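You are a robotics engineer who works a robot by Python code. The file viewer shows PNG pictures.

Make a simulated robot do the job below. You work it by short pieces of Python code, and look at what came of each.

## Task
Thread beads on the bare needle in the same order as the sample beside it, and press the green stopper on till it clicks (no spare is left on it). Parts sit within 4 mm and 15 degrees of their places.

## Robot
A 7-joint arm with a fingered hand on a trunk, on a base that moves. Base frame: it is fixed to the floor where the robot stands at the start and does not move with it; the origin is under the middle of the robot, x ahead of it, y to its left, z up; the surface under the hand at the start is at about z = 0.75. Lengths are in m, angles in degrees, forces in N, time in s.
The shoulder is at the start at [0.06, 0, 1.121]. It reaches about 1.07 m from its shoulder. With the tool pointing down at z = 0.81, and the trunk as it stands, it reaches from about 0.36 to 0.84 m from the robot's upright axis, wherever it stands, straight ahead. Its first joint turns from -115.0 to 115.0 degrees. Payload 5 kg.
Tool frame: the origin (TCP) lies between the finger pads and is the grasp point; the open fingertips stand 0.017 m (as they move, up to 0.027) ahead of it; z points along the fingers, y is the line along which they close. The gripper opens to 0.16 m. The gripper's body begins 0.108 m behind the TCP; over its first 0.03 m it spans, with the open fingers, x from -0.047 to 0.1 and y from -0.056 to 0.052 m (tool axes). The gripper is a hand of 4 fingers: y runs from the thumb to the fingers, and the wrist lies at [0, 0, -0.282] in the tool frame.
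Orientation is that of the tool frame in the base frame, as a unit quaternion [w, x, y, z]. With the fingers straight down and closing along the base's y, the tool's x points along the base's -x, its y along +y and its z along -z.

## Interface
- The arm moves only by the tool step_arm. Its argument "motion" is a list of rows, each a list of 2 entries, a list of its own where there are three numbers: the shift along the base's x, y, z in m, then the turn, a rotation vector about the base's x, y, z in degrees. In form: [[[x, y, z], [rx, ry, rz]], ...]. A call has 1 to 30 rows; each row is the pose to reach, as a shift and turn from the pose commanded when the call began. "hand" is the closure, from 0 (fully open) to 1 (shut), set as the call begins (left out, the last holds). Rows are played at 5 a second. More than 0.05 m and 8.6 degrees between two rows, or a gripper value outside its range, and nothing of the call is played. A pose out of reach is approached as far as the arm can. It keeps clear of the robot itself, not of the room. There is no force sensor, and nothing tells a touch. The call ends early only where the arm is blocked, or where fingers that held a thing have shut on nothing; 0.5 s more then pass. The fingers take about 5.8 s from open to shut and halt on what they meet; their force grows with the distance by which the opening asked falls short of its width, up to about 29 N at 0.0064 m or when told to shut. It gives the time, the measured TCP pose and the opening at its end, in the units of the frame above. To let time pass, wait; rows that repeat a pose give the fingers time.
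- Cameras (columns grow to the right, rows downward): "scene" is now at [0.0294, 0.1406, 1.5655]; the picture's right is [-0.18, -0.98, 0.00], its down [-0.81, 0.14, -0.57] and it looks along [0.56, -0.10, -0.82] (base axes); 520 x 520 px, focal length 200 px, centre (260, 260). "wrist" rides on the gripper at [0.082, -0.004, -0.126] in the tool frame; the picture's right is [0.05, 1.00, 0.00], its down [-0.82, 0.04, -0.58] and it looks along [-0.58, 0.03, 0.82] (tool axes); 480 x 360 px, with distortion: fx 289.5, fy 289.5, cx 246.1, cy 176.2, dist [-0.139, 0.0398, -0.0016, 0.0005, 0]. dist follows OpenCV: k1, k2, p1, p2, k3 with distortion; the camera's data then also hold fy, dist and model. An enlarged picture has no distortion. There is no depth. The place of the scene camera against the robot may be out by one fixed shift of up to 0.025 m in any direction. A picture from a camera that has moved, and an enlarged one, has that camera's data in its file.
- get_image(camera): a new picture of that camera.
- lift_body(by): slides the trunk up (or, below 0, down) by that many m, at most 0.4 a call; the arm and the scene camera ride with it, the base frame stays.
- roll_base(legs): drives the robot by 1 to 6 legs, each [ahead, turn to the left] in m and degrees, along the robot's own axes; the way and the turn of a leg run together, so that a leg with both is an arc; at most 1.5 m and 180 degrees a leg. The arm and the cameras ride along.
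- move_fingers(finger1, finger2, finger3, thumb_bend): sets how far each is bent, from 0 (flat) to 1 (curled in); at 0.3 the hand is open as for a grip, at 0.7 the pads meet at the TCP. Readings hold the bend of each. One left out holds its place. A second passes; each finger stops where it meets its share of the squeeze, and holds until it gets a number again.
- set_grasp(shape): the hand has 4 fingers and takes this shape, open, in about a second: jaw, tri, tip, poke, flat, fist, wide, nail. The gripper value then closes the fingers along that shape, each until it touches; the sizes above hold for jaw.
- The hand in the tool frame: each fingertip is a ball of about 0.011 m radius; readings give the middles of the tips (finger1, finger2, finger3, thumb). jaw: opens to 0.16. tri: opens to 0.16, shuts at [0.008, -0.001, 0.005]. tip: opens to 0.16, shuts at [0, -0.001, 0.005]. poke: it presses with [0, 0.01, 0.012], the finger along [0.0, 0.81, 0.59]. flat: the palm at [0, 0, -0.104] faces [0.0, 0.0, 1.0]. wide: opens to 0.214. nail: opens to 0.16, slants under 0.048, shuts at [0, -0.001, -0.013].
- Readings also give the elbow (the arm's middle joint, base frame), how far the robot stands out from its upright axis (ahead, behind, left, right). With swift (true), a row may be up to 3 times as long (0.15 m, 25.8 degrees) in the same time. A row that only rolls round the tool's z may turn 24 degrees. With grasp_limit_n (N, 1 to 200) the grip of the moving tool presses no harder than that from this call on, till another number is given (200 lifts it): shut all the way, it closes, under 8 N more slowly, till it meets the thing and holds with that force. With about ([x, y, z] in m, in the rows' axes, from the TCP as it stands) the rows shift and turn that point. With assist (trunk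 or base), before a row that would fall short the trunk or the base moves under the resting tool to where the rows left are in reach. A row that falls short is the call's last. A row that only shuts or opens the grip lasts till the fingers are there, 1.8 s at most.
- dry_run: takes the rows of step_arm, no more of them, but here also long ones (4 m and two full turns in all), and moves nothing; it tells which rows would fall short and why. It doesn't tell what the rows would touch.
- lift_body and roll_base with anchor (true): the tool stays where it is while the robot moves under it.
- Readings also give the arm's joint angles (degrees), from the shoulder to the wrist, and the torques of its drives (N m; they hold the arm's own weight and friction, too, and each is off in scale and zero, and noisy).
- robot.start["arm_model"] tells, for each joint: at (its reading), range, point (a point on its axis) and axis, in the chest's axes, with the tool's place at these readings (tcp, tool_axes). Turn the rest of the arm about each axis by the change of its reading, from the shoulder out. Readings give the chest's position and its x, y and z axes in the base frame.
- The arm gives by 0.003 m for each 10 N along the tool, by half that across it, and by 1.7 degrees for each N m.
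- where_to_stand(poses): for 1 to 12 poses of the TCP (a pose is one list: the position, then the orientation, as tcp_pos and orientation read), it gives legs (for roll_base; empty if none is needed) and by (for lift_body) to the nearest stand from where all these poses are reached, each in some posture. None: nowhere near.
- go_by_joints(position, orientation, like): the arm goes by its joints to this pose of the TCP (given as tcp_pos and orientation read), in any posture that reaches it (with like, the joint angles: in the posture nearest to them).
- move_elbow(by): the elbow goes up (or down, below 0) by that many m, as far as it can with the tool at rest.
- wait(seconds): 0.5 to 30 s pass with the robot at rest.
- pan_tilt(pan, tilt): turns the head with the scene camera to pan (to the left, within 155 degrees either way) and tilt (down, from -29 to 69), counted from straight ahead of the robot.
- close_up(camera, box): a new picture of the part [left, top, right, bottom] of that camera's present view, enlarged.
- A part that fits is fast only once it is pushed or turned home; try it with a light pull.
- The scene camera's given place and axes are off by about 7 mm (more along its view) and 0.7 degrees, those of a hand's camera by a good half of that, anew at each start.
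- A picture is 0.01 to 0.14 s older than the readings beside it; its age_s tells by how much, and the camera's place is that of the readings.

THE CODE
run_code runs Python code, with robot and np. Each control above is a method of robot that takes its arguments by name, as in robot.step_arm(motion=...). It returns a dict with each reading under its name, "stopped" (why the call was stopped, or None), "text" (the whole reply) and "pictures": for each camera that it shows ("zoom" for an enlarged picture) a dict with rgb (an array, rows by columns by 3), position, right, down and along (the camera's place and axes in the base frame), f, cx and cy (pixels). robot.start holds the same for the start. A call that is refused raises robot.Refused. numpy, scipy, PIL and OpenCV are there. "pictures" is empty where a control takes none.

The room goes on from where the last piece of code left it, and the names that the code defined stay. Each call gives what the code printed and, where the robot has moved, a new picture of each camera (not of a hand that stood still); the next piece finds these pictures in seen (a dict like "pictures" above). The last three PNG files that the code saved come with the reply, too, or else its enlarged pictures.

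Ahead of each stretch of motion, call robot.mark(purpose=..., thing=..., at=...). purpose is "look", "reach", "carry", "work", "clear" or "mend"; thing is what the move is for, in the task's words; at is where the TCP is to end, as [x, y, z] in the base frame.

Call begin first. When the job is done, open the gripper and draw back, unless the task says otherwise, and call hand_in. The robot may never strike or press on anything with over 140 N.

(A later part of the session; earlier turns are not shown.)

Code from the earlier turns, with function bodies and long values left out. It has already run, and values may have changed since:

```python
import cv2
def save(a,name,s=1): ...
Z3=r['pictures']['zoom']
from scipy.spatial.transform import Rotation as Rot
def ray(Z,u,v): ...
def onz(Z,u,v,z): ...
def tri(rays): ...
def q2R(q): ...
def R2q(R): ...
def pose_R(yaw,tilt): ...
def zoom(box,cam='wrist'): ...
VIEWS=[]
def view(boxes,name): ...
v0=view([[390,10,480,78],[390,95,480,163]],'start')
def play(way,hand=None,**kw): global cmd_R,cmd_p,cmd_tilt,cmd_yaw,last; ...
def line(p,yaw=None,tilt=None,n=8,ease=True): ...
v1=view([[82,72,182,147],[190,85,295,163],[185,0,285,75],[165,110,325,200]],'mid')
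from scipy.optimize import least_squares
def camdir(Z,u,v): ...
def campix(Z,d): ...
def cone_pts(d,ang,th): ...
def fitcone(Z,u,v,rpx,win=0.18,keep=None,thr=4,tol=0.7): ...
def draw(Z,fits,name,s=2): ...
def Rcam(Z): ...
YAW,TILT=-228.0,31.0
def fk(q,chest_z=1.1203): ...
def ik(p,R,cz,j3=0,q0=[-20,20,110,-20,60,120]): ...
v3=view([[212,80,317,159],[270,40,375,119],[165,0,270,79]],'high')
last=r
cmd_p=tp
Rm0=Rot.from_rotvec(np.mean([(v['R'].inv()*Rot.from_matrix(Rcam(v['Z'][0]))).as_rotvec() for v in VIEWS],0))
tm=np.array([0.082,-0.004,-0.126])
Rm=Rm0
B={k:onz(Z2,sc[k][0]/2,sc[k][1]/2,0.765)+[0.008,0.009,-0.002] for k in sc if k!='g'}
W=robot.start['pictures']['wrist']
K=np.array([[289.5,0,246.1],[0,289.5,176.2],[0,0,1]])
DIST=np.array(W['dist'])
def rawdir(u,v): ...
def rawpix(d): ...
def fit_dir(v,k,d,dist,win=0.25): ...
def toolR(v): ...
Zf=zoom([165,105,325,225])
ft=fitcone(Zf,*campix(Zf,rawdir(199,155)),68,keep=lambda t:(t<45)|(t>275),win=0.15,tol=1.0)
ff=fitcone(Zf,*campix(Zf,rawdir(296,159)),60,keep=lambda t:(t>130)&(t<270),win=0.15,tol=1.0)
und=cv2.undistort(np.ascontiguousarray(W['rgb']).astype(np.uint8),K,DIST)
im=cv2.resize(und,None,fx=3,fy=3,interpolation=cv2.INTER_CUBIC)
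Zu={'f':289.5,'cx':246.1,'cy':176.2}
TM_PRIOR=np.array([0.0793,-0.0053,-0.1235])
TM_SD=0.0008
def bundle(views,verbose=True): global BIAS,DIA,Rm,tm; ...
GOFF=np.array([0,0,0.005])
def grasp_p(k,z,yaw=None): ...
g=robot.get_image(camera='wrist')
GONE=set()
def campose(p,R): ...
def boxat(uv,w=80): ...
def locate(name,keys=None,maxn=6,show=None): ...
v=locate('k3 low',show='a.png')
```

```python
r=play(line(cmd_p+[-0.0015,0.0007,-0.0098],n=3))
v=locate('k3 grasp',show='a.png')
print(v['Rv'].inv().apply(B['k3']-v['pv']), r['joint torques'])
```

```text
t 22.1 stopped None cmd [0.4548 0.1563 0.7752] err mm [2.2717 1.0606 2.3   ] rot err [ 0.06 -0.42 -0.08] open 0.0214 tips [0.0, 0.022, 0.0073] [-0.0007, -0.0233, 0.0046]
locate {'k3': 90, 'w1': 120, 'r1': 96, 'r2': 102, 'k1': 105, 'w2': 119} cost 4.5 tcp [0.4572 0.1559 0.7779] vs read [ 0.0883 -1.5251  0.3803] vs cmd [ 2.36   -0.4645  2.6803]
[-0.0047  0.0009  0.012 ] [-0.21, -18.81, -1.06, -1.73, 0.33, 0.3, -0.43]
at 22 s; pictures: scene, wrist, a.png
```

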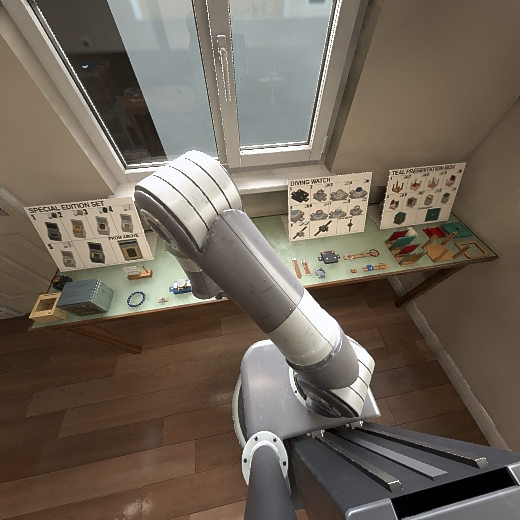

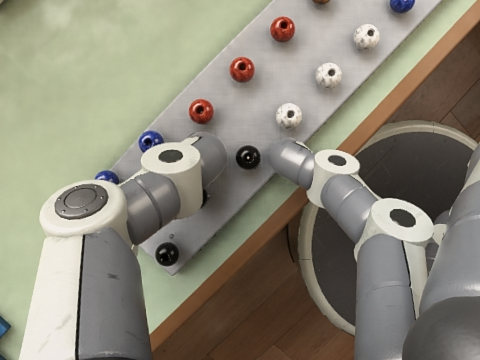

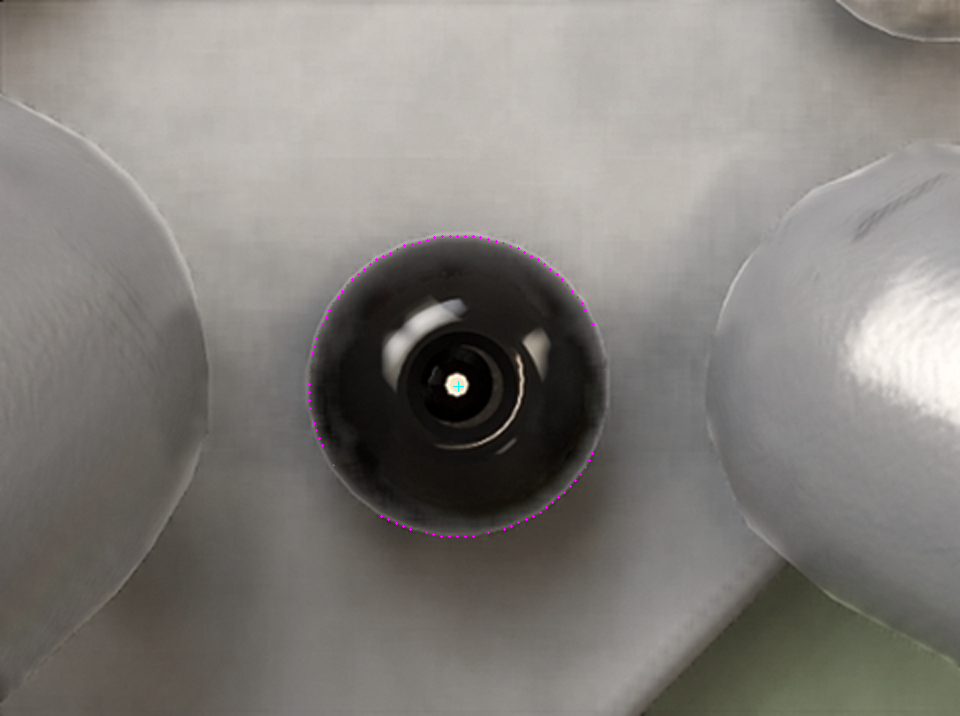

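```python
r=play(line(cmd_p+[0.0004,0.0002,0.003],n=1))
r=play(line(cmd_p,n=1),hand=1.0,grasp_limit_n=5)
v=locate('k3 shut',show='a.png')
print(v['Rv'].inv().apply(B['k3']-v['pv']), r['joint torques'])
```

```text
t 22.5 stopped None cmd [0.4552 0.1565 0.7782] err mm [-0.4283  0.3606 -1.    ] rot err [-0.02 -0.23  0.02] open 0.0221 tips [0.0, 0.022, 0.0073] [-0.0004, -0.025, 0.0045]
t 24.0 stopped None cmd [0.4552 0.1565 0.7782] err mm [-0.8283  0.0606 -0.7   ] rot err [-0.03  0.02 -0.03] open 0.0056 tips [0.0, 0.011, 0.0064] [0.0005, -0.0156, 0.0032]
locate {'k3': 36, 'w1': 120, 'r1': 100, 'r2': 103, 'w2': 120, 'k1': 108} cost 1.9 tcp [0.4557 0.1558 0.7783] vs read [ 1.2604 -0.7567  0.8389] vs cmd [ 0.4321 -0.6961  0.1389]
[-0.0041 -0.0004  0.0129] [0.47, -22.63, -1.83, -4.5, -0.04, -0.69, -0.29]
at 24 s; pictures: scene, wrist, a.png
```

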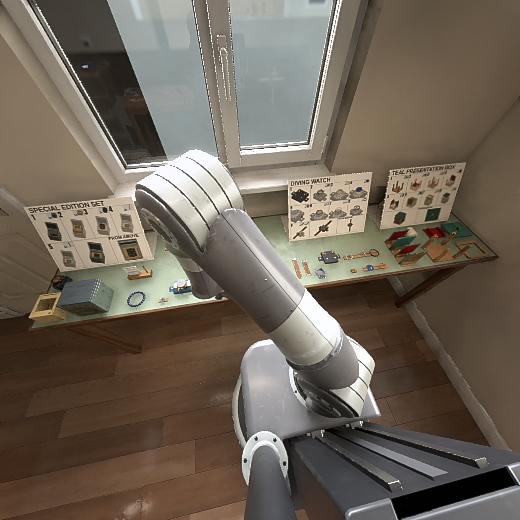

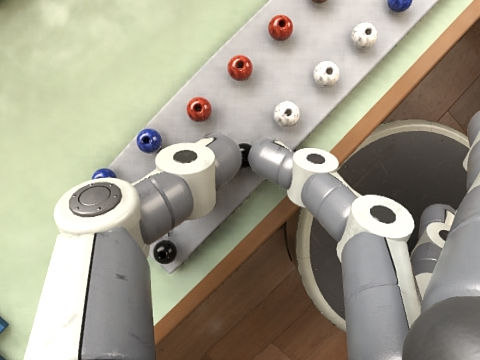

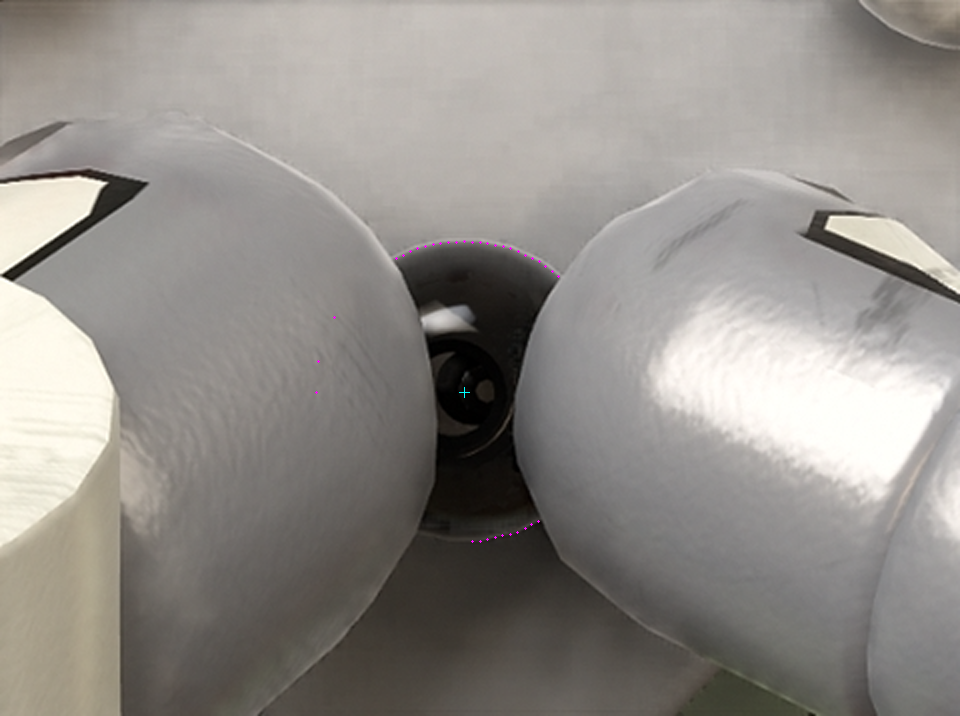

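```python
robot.mark(purpose='carry',thing='black bead',at=[0.592,0.062,0.945])
r=play(line(cmd_p+[0,0,0.005],n=2))
v=locate('k3 lift',show='a.png')
print(r['joint torques'])
```

```text
t 24.9 stopped None cmd [0.4552 0.1565 0.7832] err mm [ 0.1717  0.1606 -0.2   ] rot err [-0.03  0.02 -0.03] open 0.0032 tips [-0.0001, 0.0059, 0.0047] [-0.0002, -0.0141, 0.0039]
locate {'k3': 28, 'w1': 117, 'r1': 104, 'r2': 96, 'w2': 120, 'k1': 91} cost 2.2 tcp [0.4553 0.1571 0.7824] vs read [-0.06    0.3939 -0.5673] vs cmd [ 0.1117  0.5545 -0.7673]
[0.5, -22.14, -2.72, -3.43, 0.03, -1.02, -0.29]
at 25 s; pictures: scene, wrist, a.png
```

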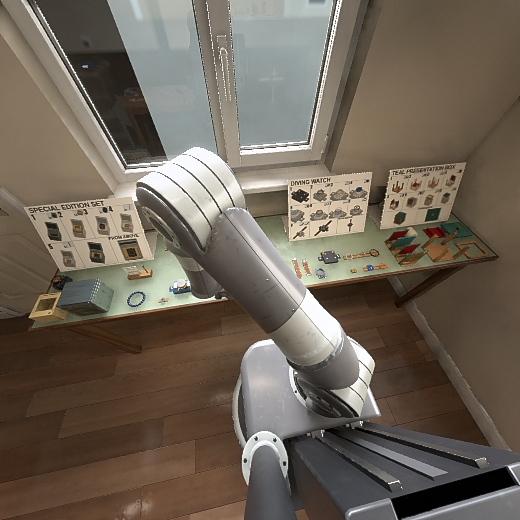

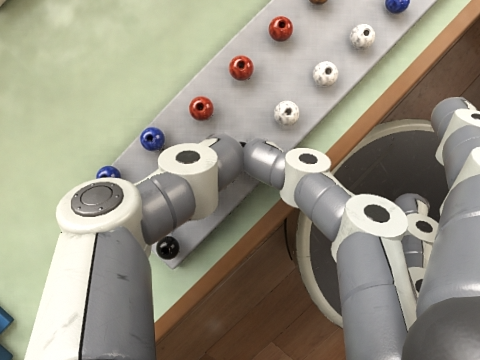

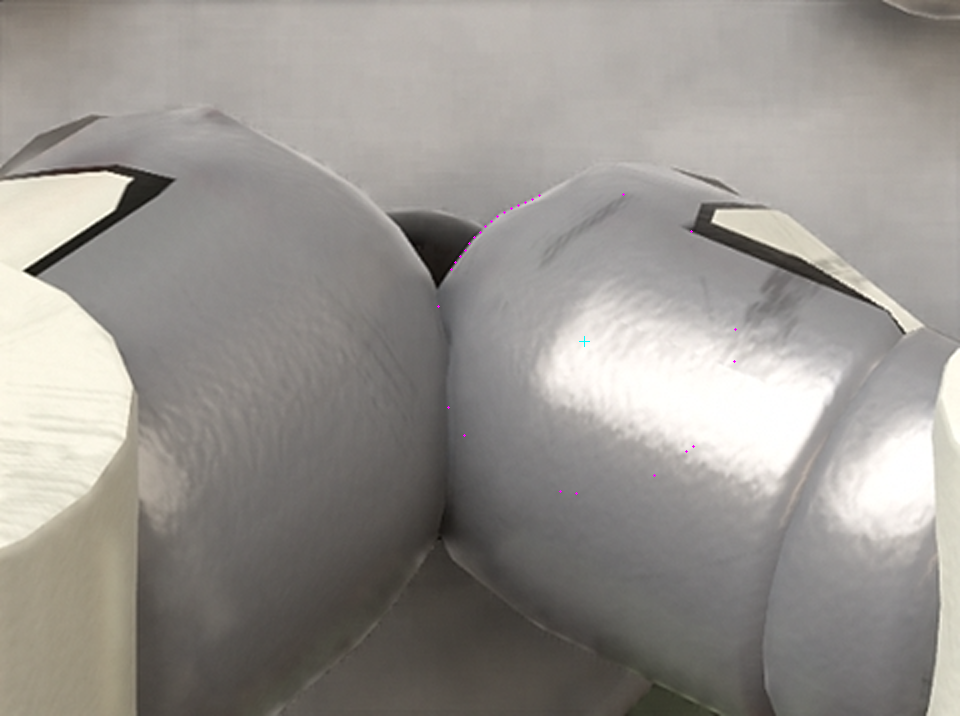

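```python
print(last['text'])
robot.mark(purpose='mend',thing='black bead',at=[0.4552,0.1565,0.81])
r=play(line([0.4552,0.1565,0.81],n=3))
r=robot.set_grasp(shape='nail'); last=r; print(r['fingertips'],r['opening'])
r=play(line([0.4552,0.1565,0.805],n=24),hand=0.85,grasp_limit_n=200)
print(r['text'])
save(zoom([165,105,325,225])['rgb'],'a.png',2)
```

```text
t: 24.9
tcp_pos: [0.4554, 0.1567, 0.783]
orientation: [0.109, 0.88, -0.392, 0.244]
opening: 0.0032
shape: tip
bend: [0.23, 0.72, 0.23, 0.68]
fingertips: [[0.0299, 0.1002, 0.0022], [-0.0001, 0.0059, 0.0047], [-0.0305, 0.0996, 0.0012], [-0.0002, -0.0141, 0.0039]]
joint angles: [-46.7, 38.8, -5.4, 128.4, 122.5, -35.1, 72.7]
joint torques: [0.5, -22.14, -2.72, -3.43, 0.03, -1.02, -0.29]
elbow: [0.2489, 0.1971, 1.399]
joints allow a turn about the tool's z of: [140.0, -270.0]
trunk travel left (down, up): [-0.73, 0.26]
robot x, y, heading: [0.0006, 0.0005, 0.3]
stands out: [0.505, 0.302, 0.345, 0.345]
chest position: [0.0003, 0.0, 1.1202]
chest axes: [[1.0, 0.0001, 0.0], [-0.0001, 1.0, -0.0002], [0.0, 0.0002, 1.0]]
head pan, tilt: [-10.1, 55.2]
t 26.0 stopped None cmd [0.4552 0.1565 0.81  ] err mm [-0.3  1.8  0.3] rot err [-0.03  0.02 -0.03] open 0.0003 tips [0.0006, 0.0076, 0.0056] [-0.0004, -0.0136, 0.0046]
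[[0.03, 0.1243, -0.014], [0.0002, 0.0885, 0.0076], [-0.0294, 0.1236, -0.0138], [0.0004, -0.0856, 0.0071]] 0.1597
t 34.5 stopped None cmd [0.4552 0.1565 0.805 ] err mm [0.7 0.2 0.8] rot err [-0.03  0.02 -0.03] open 0.0237 tips [0.0005, 0.0219, -0.0118] [0.0001, -0.0253, -0.0137]
t: 34.5
tcp_pos: [0.4559, 0.1567, 0.8058]
orientation: [0.109, 0.88, -0.392, 0.244]
opening: 0.0237
shape: nail
bend: [0.02, 0.7, 0.01, 0.54]
fingertips: [[0.0303, 0.1232, -0.0131], [0.0005, 0.0219, -0.0118], [-0.0292, 0.1247, -0.0151], [0.0001, -0.0253, -0.0137]]
joint angles: [-45.5, 35.1, -4.2, 129.4, 125.8, -37.4, 69.4]
joint torques: [0.53, -21.79, -2.34, -4.21, -0.1, -1.01, -0.28]
elbow: [0.241, 0.1812, 1.4142]
joints allow a turn about the tool's z of: [140.0, -260.0]
trunk travel left (down, up): [-0.73, 0.26]
robot x, y, heading: [0.0006, 0.0005, 0.3]
stands out: [0.513, 0.302, 0.345, 0.345]
chest position: [0.0004, 0.0, 1.1203]
chest axes: [[1.0, 0.0, 0.0], [0.0, 1.0, -0.0002], [0.0, 0.0002, 1.0]]
head pan, tilt: [-10.1, 55.2]
at 35 s; pictures: scene, wrist, a.png
```

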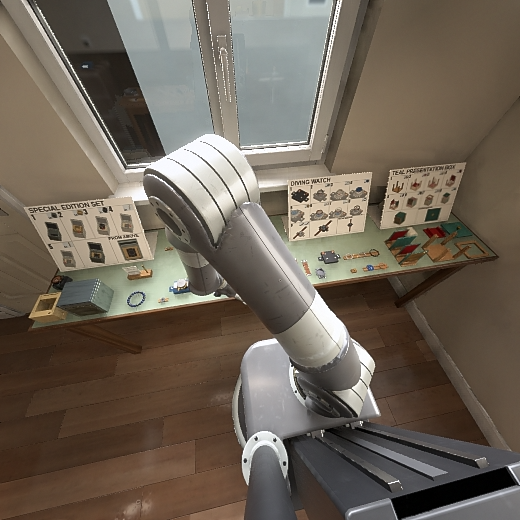

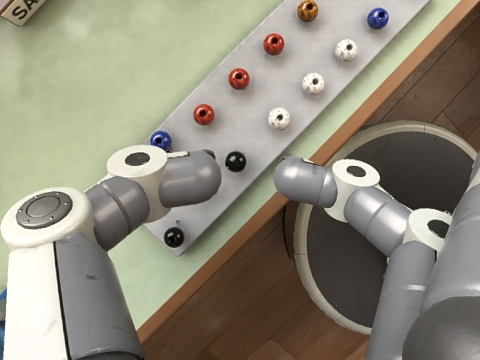

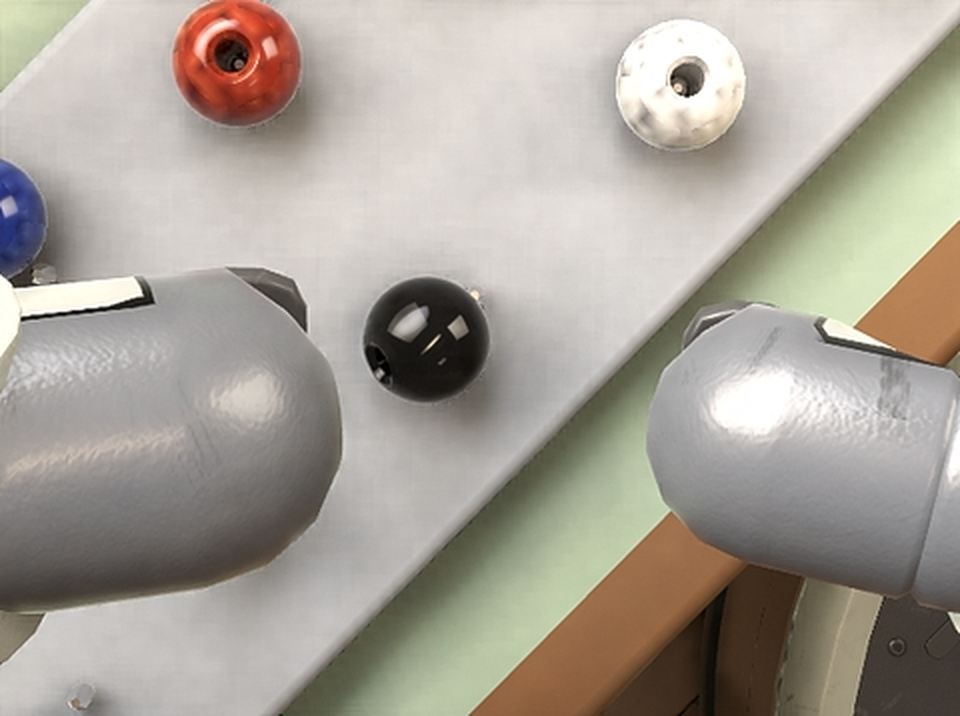

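```python
GONE.add('k3')
v=locate('nail hover')
Z=zoom(boxat([235,161])); o=fitcone(Z,*campix(Z,rawdir(235.5,161.5)),63)
c,Rc=campose(v['pv'],v['Rv']); d=Rc.apply(o['d']); print(o['n'],c+d*DIA/2/np.sin(o['a']-BIAS[0]/Z['f']), c+d*(0.7656-c[2])/d[2])
K3_OLD=B['k3'].copy(); K3_NEW=c+d*(0.7656-c[2])/d[2]
draw(Z,[o],'a.png')
vl=[x for x in VIEWS if x['name']=='k3 lift'][0]; c2,Rc2=campose(vl['pv'],vl['Rv']); X=Rc2.inv().apply(K3_OLD-c2); D=np.linalg.norm(X)
draw(vl['Z'][0],[{'uv':campix(vl['Z'][0],X),'E':campix(vl['Z'][0],cone_pts(X/D,np.full(90,0.0069/D),np.linspace(0,6.28,90)))}],'b.png')
# stopper top, needle base
def vpose(v):
    if 'pv' in v: return campose(v['pv'],v['Rv'])
    return campose(v['p']+v['e'][:3],Rot.from_rotvec(v['e'][3:])*toolR(v))
def vray(v,Z,u,w):
    c,Rc=vpose(v); return c,Rc.apply(camdir(Z,u,w))
print('stopper top',tri([vray(v0,Z3,343/2,347/2),vray(v1,v1['Z'][1],790/2,503/2),vray(v3,v3['Z'][1],404,124)]))
print('stopper pin',tri([vray(v0,Z3,333/2,416/2),vray(v1,v1['Z'][1],743/2,411/2),vray(v3,v3['Z'][1],334,110)]))
print('needle base',tri([vray(v0,v0['Z'][1],411/2,280/2),vray(v1,v1['Z'][2],451/2,266/2)]))
print('board corner',tri([vray(v0,Z3,143/2,611/2),vray(v1,v1['Z'][1],906/2,182/2)]))
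for yaw in (-130,-188,-240):
    for p in ([0.452,0.226,0.76],[0.458,0.058,0.76],[0.594,0.06,0.94],[0.48,0.1,0.93]):
        print(yaw,p,ik(np.array(p),pose_R(yaw,0),1.1203,0,q0=[-20,30,110,30,-50,100]))
```

```text
locate {'w1': 120, 'r1': 112, 'r2': 111, 'w2': 120, 'k1': 118, 'r3': 100} cost 1.3 tcp [0.4548 0.1559 0.8052] vs read [-1.1404 -0.7797 -0.6113] vs cmd [-0.4404 -0.5797  0.1887]
106 [0.4584 0.1609 0.7655] [0.4584 0.1609 0.7656]
stopper top (array([ 0.4646, -0.0157,  0.771 ]), [np.float64(0.0002098570776857511), np.float64(0.00011843027075335717), np.float64(0.0001848506150942535)])
stopper pin (array([ 0.4764, -0.008 ,  0.7626]), [np.float64(0.00019622880769605756), np.float64(8.967153683177634e-05), np.float64(0.00015532689266149627)])
needle base (array([0.5963, 0.0603, 0.7704]), [np.float64(0.0002933907238200473), np.float64(0.00029339072382000364)])
board corner (array([ 0.5119, -0.0272,  0.7574]), [np.float64(9.842796191960821e-05), np.float64(9.842796191948891e-05)])
-130 [0.452, 0.226, 0.76] (array([-30.,  39.,   0., 120.,  -6.,  24.,  64.]), np.float64(0.0))
-130 [0.458, 0.058, 0.76] (array([ -8.,  36.,   0., 129.,  -4.,  18.,  44.]), np.float64(0.0))
-130 [0.594, 0.06, 0.94] (array([ -6.,  27.,   0., 103., -15.,  58.,  31.]), np.float64(0.0))
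-130 [0.48, 0.1, 0.93] (array([-13.,  16.,   0., 123., -12.,  48.,  41.]), np.float64(0.0))
-188 [0.452, 0.226, 0.76] (array([-30.,  39.,   0., 120.,  -6.,  24., 122.]), np.float64(0.0))
-188 [0.458, 0.058, 0.76] (array([ -8.,  36.,   0., 129.,  -4.,  18., 102.]), np.float64(0.0))
-188 [0.594, 0.06, 0.94] (array([ -6.,  27.,   0., 103., -15.,  58.,  89.]), np.float64(0.0))
-188 [0.48, 0.1, 0.93] (array([-13.,  16.,   0., 123., -13.,  48.,  99.]), np.float64(0.0))
-240 [0.452, 0.226, 0.76] (array([ -30.,   39.,    0.,  120.,  354.,   24., -186.]), np.float64(0.0))
-240 [0.458, 0.058, 0.76] (array([ -8.,  36.,   0., 129., 184., -18., -17.]), np.float64(0.0))
-240 [0.594, 0.06, 0.94] (array([ -6.,  27.,   0., 103., -15.,  58., 141.]), np.float64(0.0))
-240 [0.48, 0.1, 0.93] (array([-13.,  16.,   0., 123., -13.,  48., 151.]), np.float64(0.0))
at 35 s; pictures: a.png, b.png
```

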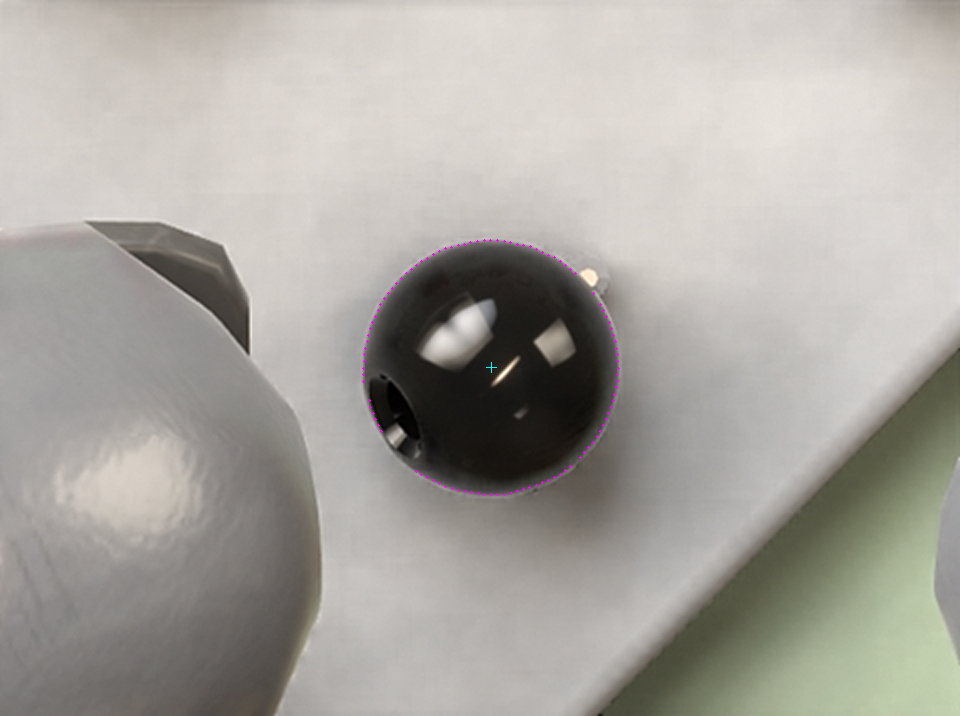

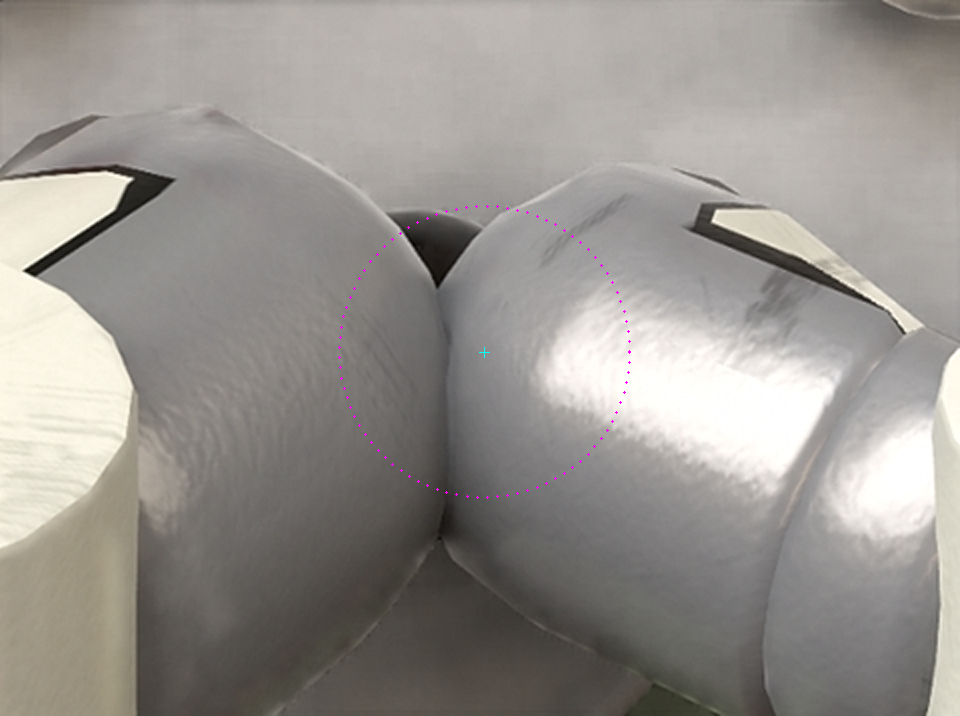

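```python
for cz in (0.97,0.92,0.87):
  for yaw,p in ((-232,[0.452,0.226,0.76]),(-130,[0.458,0.058,0.76]),(-230,[0.465,-0.016,0.76]),(-188,[0.596,0.06,0.94]),(-200,[0.48,0.1,0.93])):
        print(cz,yaw,p,ik(np.array(p),pose_R(yaw,0),cz,0,q0=[-20,20,120,-10,50,-yaw-80]))
P={k:B[k][:2]*1000 for k in B}; P['k3']=K3_NEW[:2]*1000; P['g']=np.array([464.6,-15.7])
def segd(x,a,b):
    t=np.clip((x-a)@(b-a)/((b-a)@(b-a)),0,1); return np.linalg.norm(x-a-t*(b-a))
def clear(k,yaw,present,op=18):
    ph=np.radians(yaw+270); u=np.array([np.cos(ph),np.sin(ph)]); w=np.array([-u[1],u[0]]); m=99
    for j in present:
        if j==k: continue
        d=P[j]-P[k]; x=np.array([d@u,d@w,6.5]); rr=6.9 if j!='g' else 9
        t=op/2+13; f=op/2+11
        m=min(m,segd(x,np.array([t,0,13.5]),np.array([t+22.3,0,23.3]))-13-rr, segd(x,np.array([-f,0,11.6]),np.array([-f-24.5,0,22.3]))-11-rr)
        for s in (30,-30): m=min(m,segd(x,np.array([-124,s,13.]),np.array([-100,s,20.]))-11-rr)
    for s in (30,-30):
        q=P[k]-124*u+s*w
        m=min(m,np.linalg.norm(np.maximum(np.abs(q-[596,60])-[25,35],0))-11, np.linalg.norm(np.maximum(np.abs(q-[596,60])-[12,55],0))-5)
    return m
import itertools,functools
yaws=np.arange(-250,-109,2)
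@functools.lru_cache(None)
def bestyaw(k,present):
    c=np.array([clear(k,y,present) for y in yaws]); s=np.minimum(c,4)-0.01*np.abs(yaws+188); i=s.argmax(); return int(yaws[i]),round(float(c[i]),1)
res=[]
for ks in (('k1','k2','k3'),('k1','k3','k2')):
 for ws in itertools.permutations(['w1','w2','w3']):
  for bs in itertools.permutations(['bl1','bl2','bl3'],2):
   for rs in itertools.permutations(['r1','r2','r3'],2):
    for a in ('a1','a2'):
        order=[ks[0],ws[0],bs[0],ks[1],rs[0],a,rs[1],ws[1],bs[1],ws[2],ks[2],'g']; pres=set(P); out=[]
        for k in order:
            out.append((k,)+bestyaw(k,frozenset(pres))); pres.discard(k)
        res.append((sum(min(o[2],3)-0.01*abs(o[1]+188) for o in out),out))
res.sort(key=lambda a:-a[0])
for a in res[:5]: print(round(a[0],1),a[1])
print([a for a in res if a[1][3][0]=='k2'][0])
for k in ('w1','w2','w3'): print(k,[(int(y),round(clear(k,y,set(P)-{'k1'}),1)) for y in np.arange(-360,0,4) if clear(k,y,set(P)-{'k1'})>-2.5])
```

```text
0.97 -232 [0.452, 0.226, 0.76] (array([-30.,  20.,   0., 120., -12.,  46., 160.]), np.float64(0.0))
0.97 -130 [0.458, 0.058, 0.76] (array([ -8.,  15.,   0., 129., -11.,  42.,  37.]), np.float64(0.0))
0.97 -230 [0.465, -0.016, 0.76] (array([  2.,  15.,   0., 128., -11.,  43., 127.]), np.float64(0.0))
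0.97 -188 [0.596, 0.06, 0.94] (array([ -6.,  18.,   0.,  93., -23.,  82.,  81.]), np.float64(0.0))
0.97 -200 [0.48, 0.1, 0.93] (array([-13.,   4.,   0., 113., -21.,  74., 103.]), np.float64(0.0))
0.92 -232 [0.452, 0.226, 0.76] (array([-30.,  15.,   0., 118., -14.,  54., 158.]), np.float64(0.0))
0.92 -130 [0.458, 0.058, 0.76] (array([ -8.,   9.,   0., 127., -14.,  52.,  35.]), np.float64(0.0))
0.92 -230 [0.465, -0.016, 0.76] (array([  2.,   9.,   0., 126., -14.,  52., 124.]), np.float64(0.0))
0.92 -188 [0.596, 0.06, 0.94] (array([ -6.,  17.,   0.,  88., -27.,  90.,  78.]), np.float64(0.0))
0.92 -200 [0.48, 0.1, 0.93] (array([-13.,   1.,   0., 108., -24.,  84.,  99.]), np.float64(0.0))
0.87 -232 [0.452, 0.226, 0.76] (array([-30.,  11.,   0., 115., -17.,  63., 155.]), np.float64(0.0))
0.87 -130 [0.458, 0.058, 0.76] (array([ -8.,   4.,   0., 124., -16.,  61.,  32.]), np.float64(0.0))
0.87 -230 [0.465, -0.016, 0.76] (array([  2.,   5.,   0., 123., -16.,  61., 121.]), np.float64(0.0))
0.87 -188 [0.596, 0.06, 0.94] (array([ -6.,  16.,   0.,  81., -31., 100.,  74.]), np.float64(0.0))
0.87 -200 [0.48, 0.1, 0.93] (array([-13.,  -0.,   0., 102., -28.,  93.,  96.]), np.float64(0.0))
32.8 [('k1', -204, 5.3), ('w3', -134, 4.1), ('bl1', -148, 4.5), ('k2', -238, 4.3), ('r3', -226, 4.2), ('a1', -198, 4.4), ('r1', -248, 3.8), ('w1', -222, 4.4), ('bl3', -202, 4.1), ('w2', -180, 6.2), ('k3', -188, 18.6), ('g', -188, 18.6)]
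32.7 [('k1', -204, 5.3), ('w3', -134, 4.1), ('bl1', -148, 4.5), ('k2', -238, 4.3), ('r1', -248, 3.8), ('a2', -202, 4.3), ('r3', -226, 4.2), ('w1', -222, 4.4), ('bl3', -202, 4.1), ('w2', -180, 6.2), ('k3', -188, 6.3), ('g', -188, 21.6)]
32.7 [('k1', -204, 5.3), ('w3', -134, 4.1), ('bl1', -148, 4.5), ('k2', -238, 4.3), ('r3', -226, 4.2), ('a2', -202, 4.3), ('r1', -248, 3.8), ('w1', -222, 4.4), ('bl3', -202, 4.1), ('w2', -180, 6.2), ('k3', -188, 6.3), ('g', -188, 21.6)]
32.6 [('k1', -204, 5.3), ('w3', -134, 4.1), ('bl1', -148, 4.5), ('k2', -238, 4.3), ('r3', -226, 4.2), ('a1', -198, 4.4), ('r1', -248, 3.8), ('w1', -222, 4.4), ('bl2', -178, 4.7), ('w2', -180, 6.2), ('k3', -184, 6.2), ('g', -202, 4.6)]
32.4 [('k1', -204, 5.3), ('w3', -134, 4.1), ('bl1', -148, 4.5), ('k2', -238, 4.3), ('r1', -248, 3.8), ('a2', -202, 4.3), ('r3', -226, 4.2), ('w1', -222, 4.4), ('bl2', -208, 6.6), ('w2', -180, 6.2), ('k3', -204, 7.9), ('g', -202, 4.6)]
(32.76, [('k1', -204, 5.3), ('w3', -134, 4.1), ('bl1', -148, 4.5), ('k2', -238, 4.3), ('r3', -226, 4.2), ('a1', -198, 4.4), ('r1', -248, 3.8), ('w1', -222, 4.4), ('bl3', -202, 4.1), ('w2', -180, 6.2), ('k3', -188, 18.6), ('g', -188, 18.6)])
w1 [(-328, np.float64(-1.0)), (-324, np.float64(-0.4)), (-320, np.float64(-1.7)), (-304, np.float64(-2.0)), (-300, np.float64(-0.8)), (-296, np.float64(-0.9)), (-292, np.float64(-2.5)), (-244, np.float64(-1.0)), (-240, np.float64(-0.7)), (-236, np.float64(-2.0)), (-220, np.float64(-1.8)), (-216, np.float64(-0.5)), (-212, np.float64(0.7)), (-208, np.float64(-0.9)), (-204, np.float64(-2.4)), (-152, np.float64(-1.0)), (-148, np.float64(0.5)), (-144, np.float64(-1.7)), (-68, np.float64(-1.2)), (-64, np.float64(0.5)), (-60, np.float64(0.4)), (-56, np.float64(-0.9)), (-52, np.float64(-1.7)), (-48, np.float64(-2.0)),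 (-36, np.float64(-2.5)), (-32, np.float64(-0.9)), (-28, np.float64(-2.4))]
w2 [(-328, np.float64(-1.0)), (-324, np.float64(-0.4)), (-320, np.float64(-1.7)), (-304, np.float64(-2.0)), (-300, np.float64(-0.8)), (-296, np.float64(-0.9)), (-292, np.float64(-2.5)), (-244, np.float64(-1.0)), (-240, np.float64(-0.7)), (-236, np.float64(-2.0)), (-220, np.float64(-1.8)), (-216, np.float64(-0.5)), (-212, np.float64(-0.9)), (-208, np.float64(-2.4)), (-148, np.float64(-1.0)), (-144, np.float64(0.4)), (-140, np.float64(-0.6)), (-64, np.float64(-2.4)), (-60, np.float64(0.4)), (-56, np.float64(-0.9)), (-52, np.float64(-1.7)), (-48, np.float64(-2.0)), (-28, np.float64(-2.4))]
w3 [(-332, np.float64(-2.5)), (-328, np.float64(-1.0)), (-324, np.float64(0.5)), (-320, np.float64(1.9)), (-316, np.float64(3.4)), (-312, np.float64(2.5)), (-308, np.float64(1.7)), (-304, np.float64(1.5)), (-300, np.float64(0.7)), (-296, np.float64(-0.9)), (-292, np.float64(-2.5)), (-244, np.float64(-1.0)), (-240, np.float64(-0.7)), (-236, np.float64(-2.0)), (-220, np.float64(-1.8)), (-216, np.float64(-0.5)), (-212, np.float64(-0.9)), (-208, np.float64(-2.4)), (-148, np.float64(-1.0)), (-144, np.float64(0.4)), (-140, np.float64(1.9)), (-136, np.float64(3.3)), (-132, np.float64(3.6)), (-128, np.float64(2.8)), (-124, np.float64(0.5)), (-52, np.float64(-1.7)), (-48, np.float64(-2.0)), (-44, np.float64(-1.6))]
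at 35 s; pictures: none, as the robot has not moved
```

```python
qa=np.array(last['joint angles'])
tp=np.array([B['k1'][0],B['k1'][1],1.0]); Y1=-226
qb=ik(tp,pose_R(Y1,0),1.1203,0,q0=[-30,20,120,-10,50,150])[0]; print(qa,qb)
for s in np.linspace(0,1,17):
    p,R,_=fk(qa+(qb-qa)*s); T=p+R.apply(np.array(last['fingertips']+[[0.1,0,-0.126]]))
    print(round(s,2),p,'tips z',T[:,2].round(3),'x',T[:,0].round(3),'y',T[:,1].round(3))
```

```text
[-45.5  35.1  -4.2 129.4 125.8 -37.4  69.4] [-30.  12.   0. 116. -16.  61. 149.]
0.0 [0.455  0.1565 0.8053] tips z [0.832 0.816 0.803 0.817 0.965] x [0.376 0.435 0.34  0.469 0.469] y [0.06  0.146 0.097 0.179 0.141]
0.06 [0.4802 0.1919 0.812 ] tips z [0.822 0.82  0.796 0.827 0.969] x [0.404 0.46  0.368 0.493 0.486] y [0.09  0.18  0.13  0.213 0.157]
0.12 [0.4996 0.2271 0.8221] tips z [0.817 0.828 0.794 0.84  0.974] x [0.427 0.48  0.391 0.511 0.501] y [0.122 0.213 0.164 0.246 0.173]
0.19 [0.5129 0.261  0.8348] tips z [0.816 0.838 0.798 0.855 0.979] x [0.444 0.493 0.407 0.523 0.514] y [0.155 0.246 0.198 0.278 0.19 ]
0.25 [0.5202 0.292  0.8493] tips z [0.819 0.851 0.806 0.872 0.985] x [0.456 0.501 0.417 0.53  0.525] y [0.186 0.276 0.229 0.308 0.206]
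0.31 [0.522  0.3191 0.8647] tips z [0.826 0.865 0.817 0.888 0.992] x [0.462 0.504 0.42  0.531 0.533] y [0.214 0.302 0.256 0.333 0.222]
0.38 [0.519  0.3412 0.8801] tips z [0.835 0.88  0.83  0.904 1.   ] x [0.462 0.502 0.419 0.528 0.538] y [0.236 0.323 0.277 0.354 0.235]
0.44 [0.5122 0.3576 0.895 ] tips z [0.847 0.894 0.846 0.919 1.008] x [0.458 0.496 0.413 0.522 0.54 ] y [0.253 0.339 0.292 0.369 0.246]
0.5 [0.5026 0.3677 0.9087] tips z [0.859 0.908 0.862 0.933 1.016] x [0.45  0.487 0.403 0.513 0.54 ] y [0.263 0.349 0.3   0.379 0.254]
0.56 [0.4915 0.3711 0.9211] tips z [0.873 0.921 0.879 0.945 1.024] x [0.44  0.476 0.392 0.503 0.539] y [0.265 0.351 0.301 0.382 0.257]
0.62 [0.48   0.3677 0.9322] tips z [0.888 0.933 0.896 0.955 1.033] x [0.428 0.465 0.38  0.493 0.536] y [0.26  0.348 0.294 0.379 0.256]
0.69 [0.4693 0.3578 0.9421] tips z [0.903 0.945 0.913 0.964 1.043] x [0.417 0.455 0.369 0.483 0.533] y [0.248 0.338 0.282 0.37  0.25 ]
0.75 [0.4603 0.3416 0.9515] tips z [0.921 0.956 0.931 0.972 1.054] x [0.407 0.446 0.36  0.475 0.53 ] y [0.23  0.321 0.264 0.355 0.239]
0.81 [0.4537 0.3197 0.961 ] tips z [0.94  0.967 0.95  0.98  1.067] x [0.399 0.44  0.352 0.469 0.527] y [0.206 0.3   0.241 0.335 0.223]
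0.88 [0.4499 0.2928 0.9713] tips z [0.961 0.979 0.97  0.989 1.083] x [0.393 0.436 0.346 0.466 0.525] y [0.179 0.274 0.216 0.309 0.204]
0.94 [0.4491 0.2618 0.9834] tips z [0.985 0.993 0.991 0.999 1.101] x [0.388 0.435 0.343 0.466 0.523] y [0.15  0.244 0.189 0.279 0.181]
1.0 [0.4511 0.2275 0.9981] tips z [1.011 1.01  1.013 1.012 1.123] x [0.384 0.436 0.342 0.469 0.522] y [0.12  0.212 0.161 0.245 0.156]
at 35 s; pictures: none, as the robot has not moved
```

```python
robot.mark(purpose='reach',thing='black bead',at=[B['k1'][0],B['k1'][1],0.76])
r=robot.go_by_joints(position=tp.tolist(),orientation=R2q(pose_R(Y1,0)),like=qb.tolist())
print(r['stopped'],r['tcp_pos'],r['joint angles'],r['chest position'])
if r['stopped'] is None and abs(r['tcp_pos'][2]-1.0)<0.005:
    r=robot.lift_body(by=-0.2)
last=r; cmd_p=tp+[0,0,-0.2]; cmd_yaw,cmd_tilt=Y1,0.0; cmd_R=pose_R(Y1,0)
print(r['text'])
```

```text
None [0.4523, 0.2259, 0.9998] [-31.6, 11.7, -1.9, 116.1, -15.9, 60.9, 148.9] [0.0001, -0.0002, 1.1199]
t: 42.4
tcp_pos: [0.4528, 0.2274, 0.8013]
orientation: [-0.001, 0.921, -0.389, 0.0]
opening: 0.0237
shape: nail
bend: [0.02, 0.7, 0.01, 0.54]
fingertips: [[0.0295, 0.123, -0.0135], [0.0005, 0.0219, -0.0118], [-0.0292, 0.1247, -0.0151], [0.0001, -0.0253, -0.0137]]
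joint angles: [-30.0, 11.7, -0.2, 115.9, -16.4, 61.1, 149.2]
joint torques: [0.38, -18.42, -1.31, -10.21, 0.22, -0.14, -0.14]
elbow: [0.1591, 0.0613, 1.2922]
trunk travel left (down, up): [-0.53, 0.46]
robot x, y, heading: [0.0006, 0.0005, 0.3]
stands out: [0.538, 0.302, 0.345, 0.345]
chest position: [-0.0014, 0.0, 0.9201]
chest axes: [[1.0, 0.0, -0.0001], [0.0, 1.0, -0.0002], [0.0001, 0.0002, 1.0]]
head pan, tilt: [-10.1, 55.2]
at 42 s; pictures: scene, wrist
```

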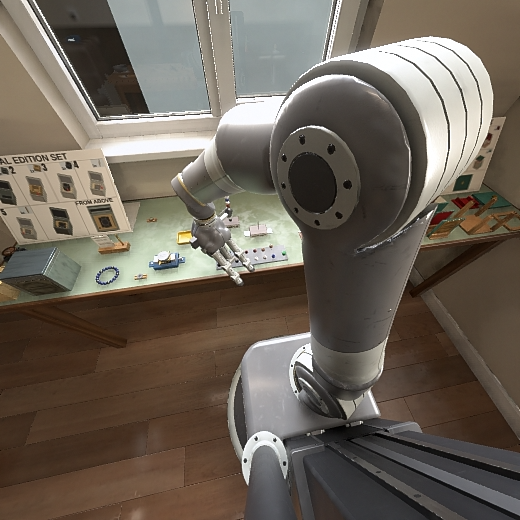

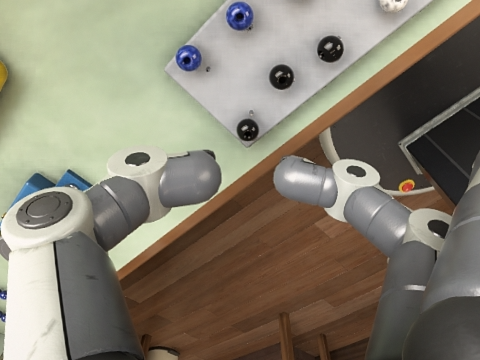

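```python
v=locate('k1 hover',keys=['k1','k2','bl1','bl2'],show='a.png')
print(v['Rv'].inv().apply(B['k1']-v['pv']))
S1=zoom([238,183,280,238],'scene'); save(S1['rgb'],'b.png',2); print({k:x for k,x in S1.items() if k!='rgb'})
S2=zoom([190,205,276,291],'scene'); save(S2['rgb'],'c.png',2)
```

```text
locate {'k1': 117, 'k2': 120, 'bl1': 103, 'bl2': 97} cost 1.3 tcp [0.4525 0.2259 0.8009] vs read [-0.2697 -1.4891 -0.4149] vs cmd [-0.0175  0.4031  0.8851]
[0.0003 0.0004 0.0357]
{'position': array([0.0295, 0.1409, 1.3654]), 'right': array([-0.1752, -0.9845,  0.0002]), 'down': array([-0.8088,  0.1438, -0.5703]), 'along': array([ 0.5614, -0.1001, -0.8215]), 'f': 1890.6, 'cx': 269.5, 'cy': 728.0, 'age_s': 0.032}
at 42 s; pictures: a.png, b.png, c.png
```

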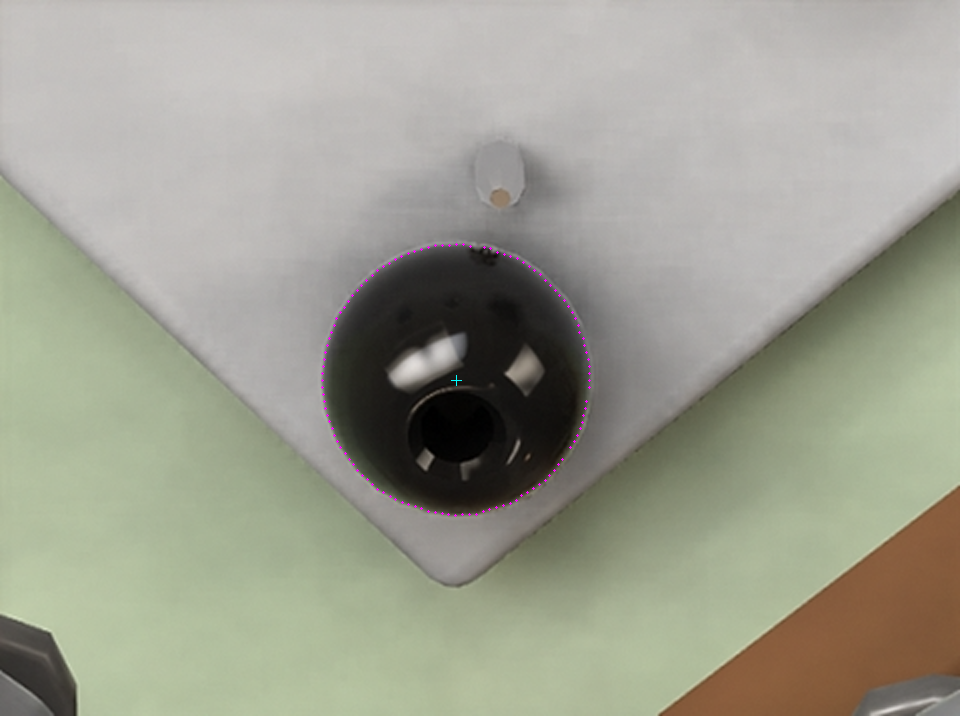

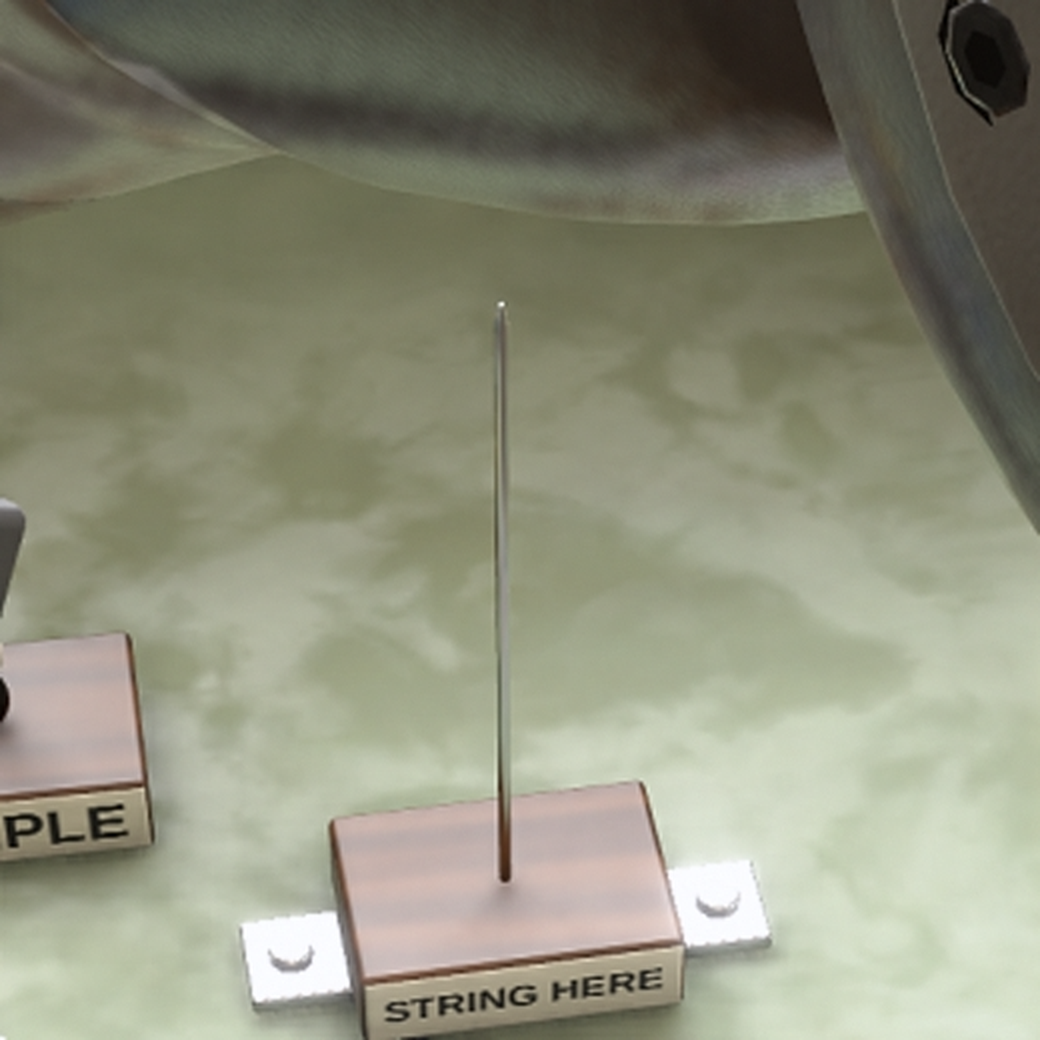

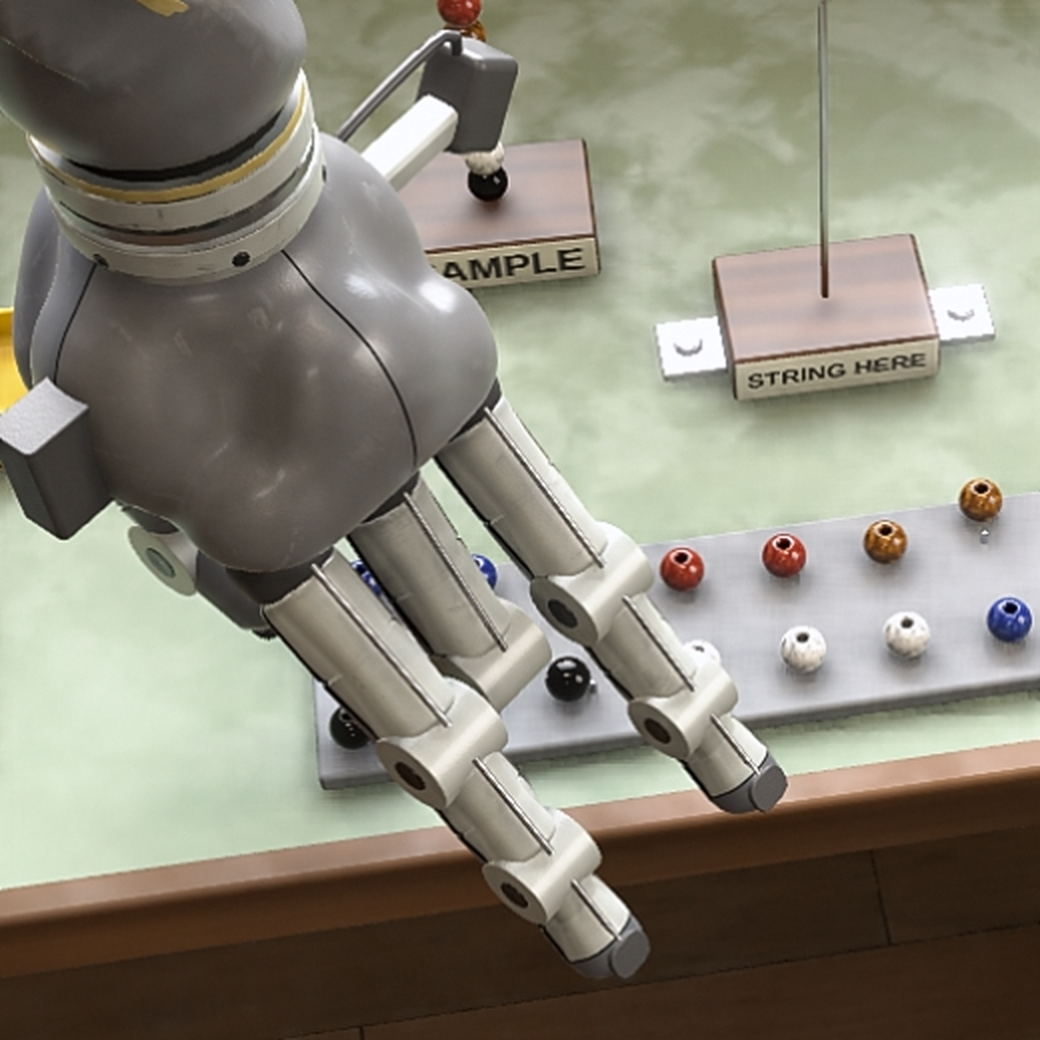

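```python
r=play(line([B['k1'][0],B['k1'][1]-0.0003,0.763],n=5),hand=0.88)
v=locate('k1 low',keys=['k1','k2','bl1'],show='a.png')
print(v['Rv'].inv().apply(B['k1']-v['pv']), r['joint torques'], r['chest position'])
```

```text
t 43.7 stopped None cmd [0.4525 0.2252 0.763 ] err mm [ 0.7522  0.7921 -0.3   ] rot err [0.  0.  0.1] open 0.0184 tips [-0.0006, 0.0199, -0.012] [0.0002, -0.022, -0.0136]
locate {'k1': 78, 'k2': 118, 'bl1': 84} cost 0.9 tcp [0.4521 0.225  0.7627] vs read [-1.1593 -0.9675 -0.0479] vs cmd [-0.4071 -0.1754 -0.3479]
[-0.0001 -0.0006 -0.0025] [0.15, -20.26, -1.25, -9.66, 0.22, -0.09, -0.17] [-0.0013, 0.0, 0.92]
at 44 s; pictures: scene, wrist, a.png
```

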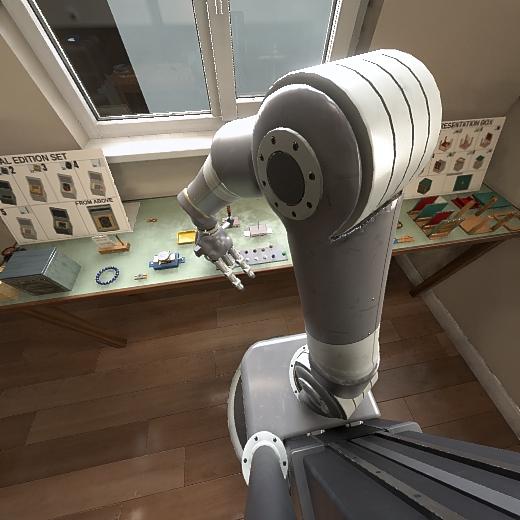

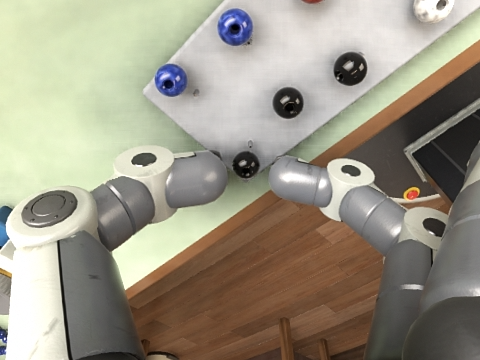

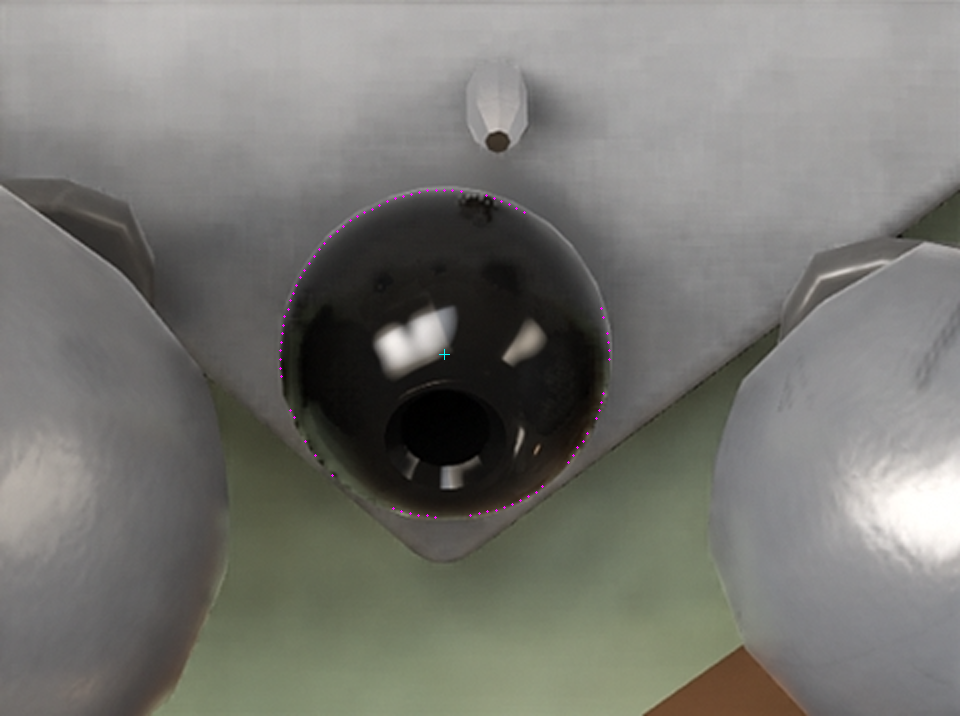

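```python
r=play(line(cmd_p+cmd_R.apply([0,-0.001,0])+[0,0,-0.0042],n=2))
v=locate('k1 down',keys=['k1','k2','bl1'],show='a.png')
print(v['Rv'].inv().apply(B['k1']-v['pv']), r['joint torques'], r['chest position'])
```

```text
t 44.4 stopped None cmd [0.4533 0.2259 0.7588] err mm [-0.7671  0.0975  0.3   ] rot err [ 0.11 -0.04  0.1 ] open 0.0184 tips [-0.0006, 0.0199, -0.012] [0.0002, -0.022, -0.0136]
locate {'k1': 86, 'k2': 116, 'bl1': 84} cost 1.0 tcp [0.4525 0.2264 0.7592] vs read [-0.0486  0.4206  0.0742] vs cmd [-0.8157  0.5181  0.3742]
[ 0.0007  0.0006 -0.006 ] [0.36, -19.1, -1.31, -9.74, 0.27, -0.13, -0.13] [-0.0015, -0.0001, 0.92]
at 44 s; pictures: scene, wrist, a.png
```

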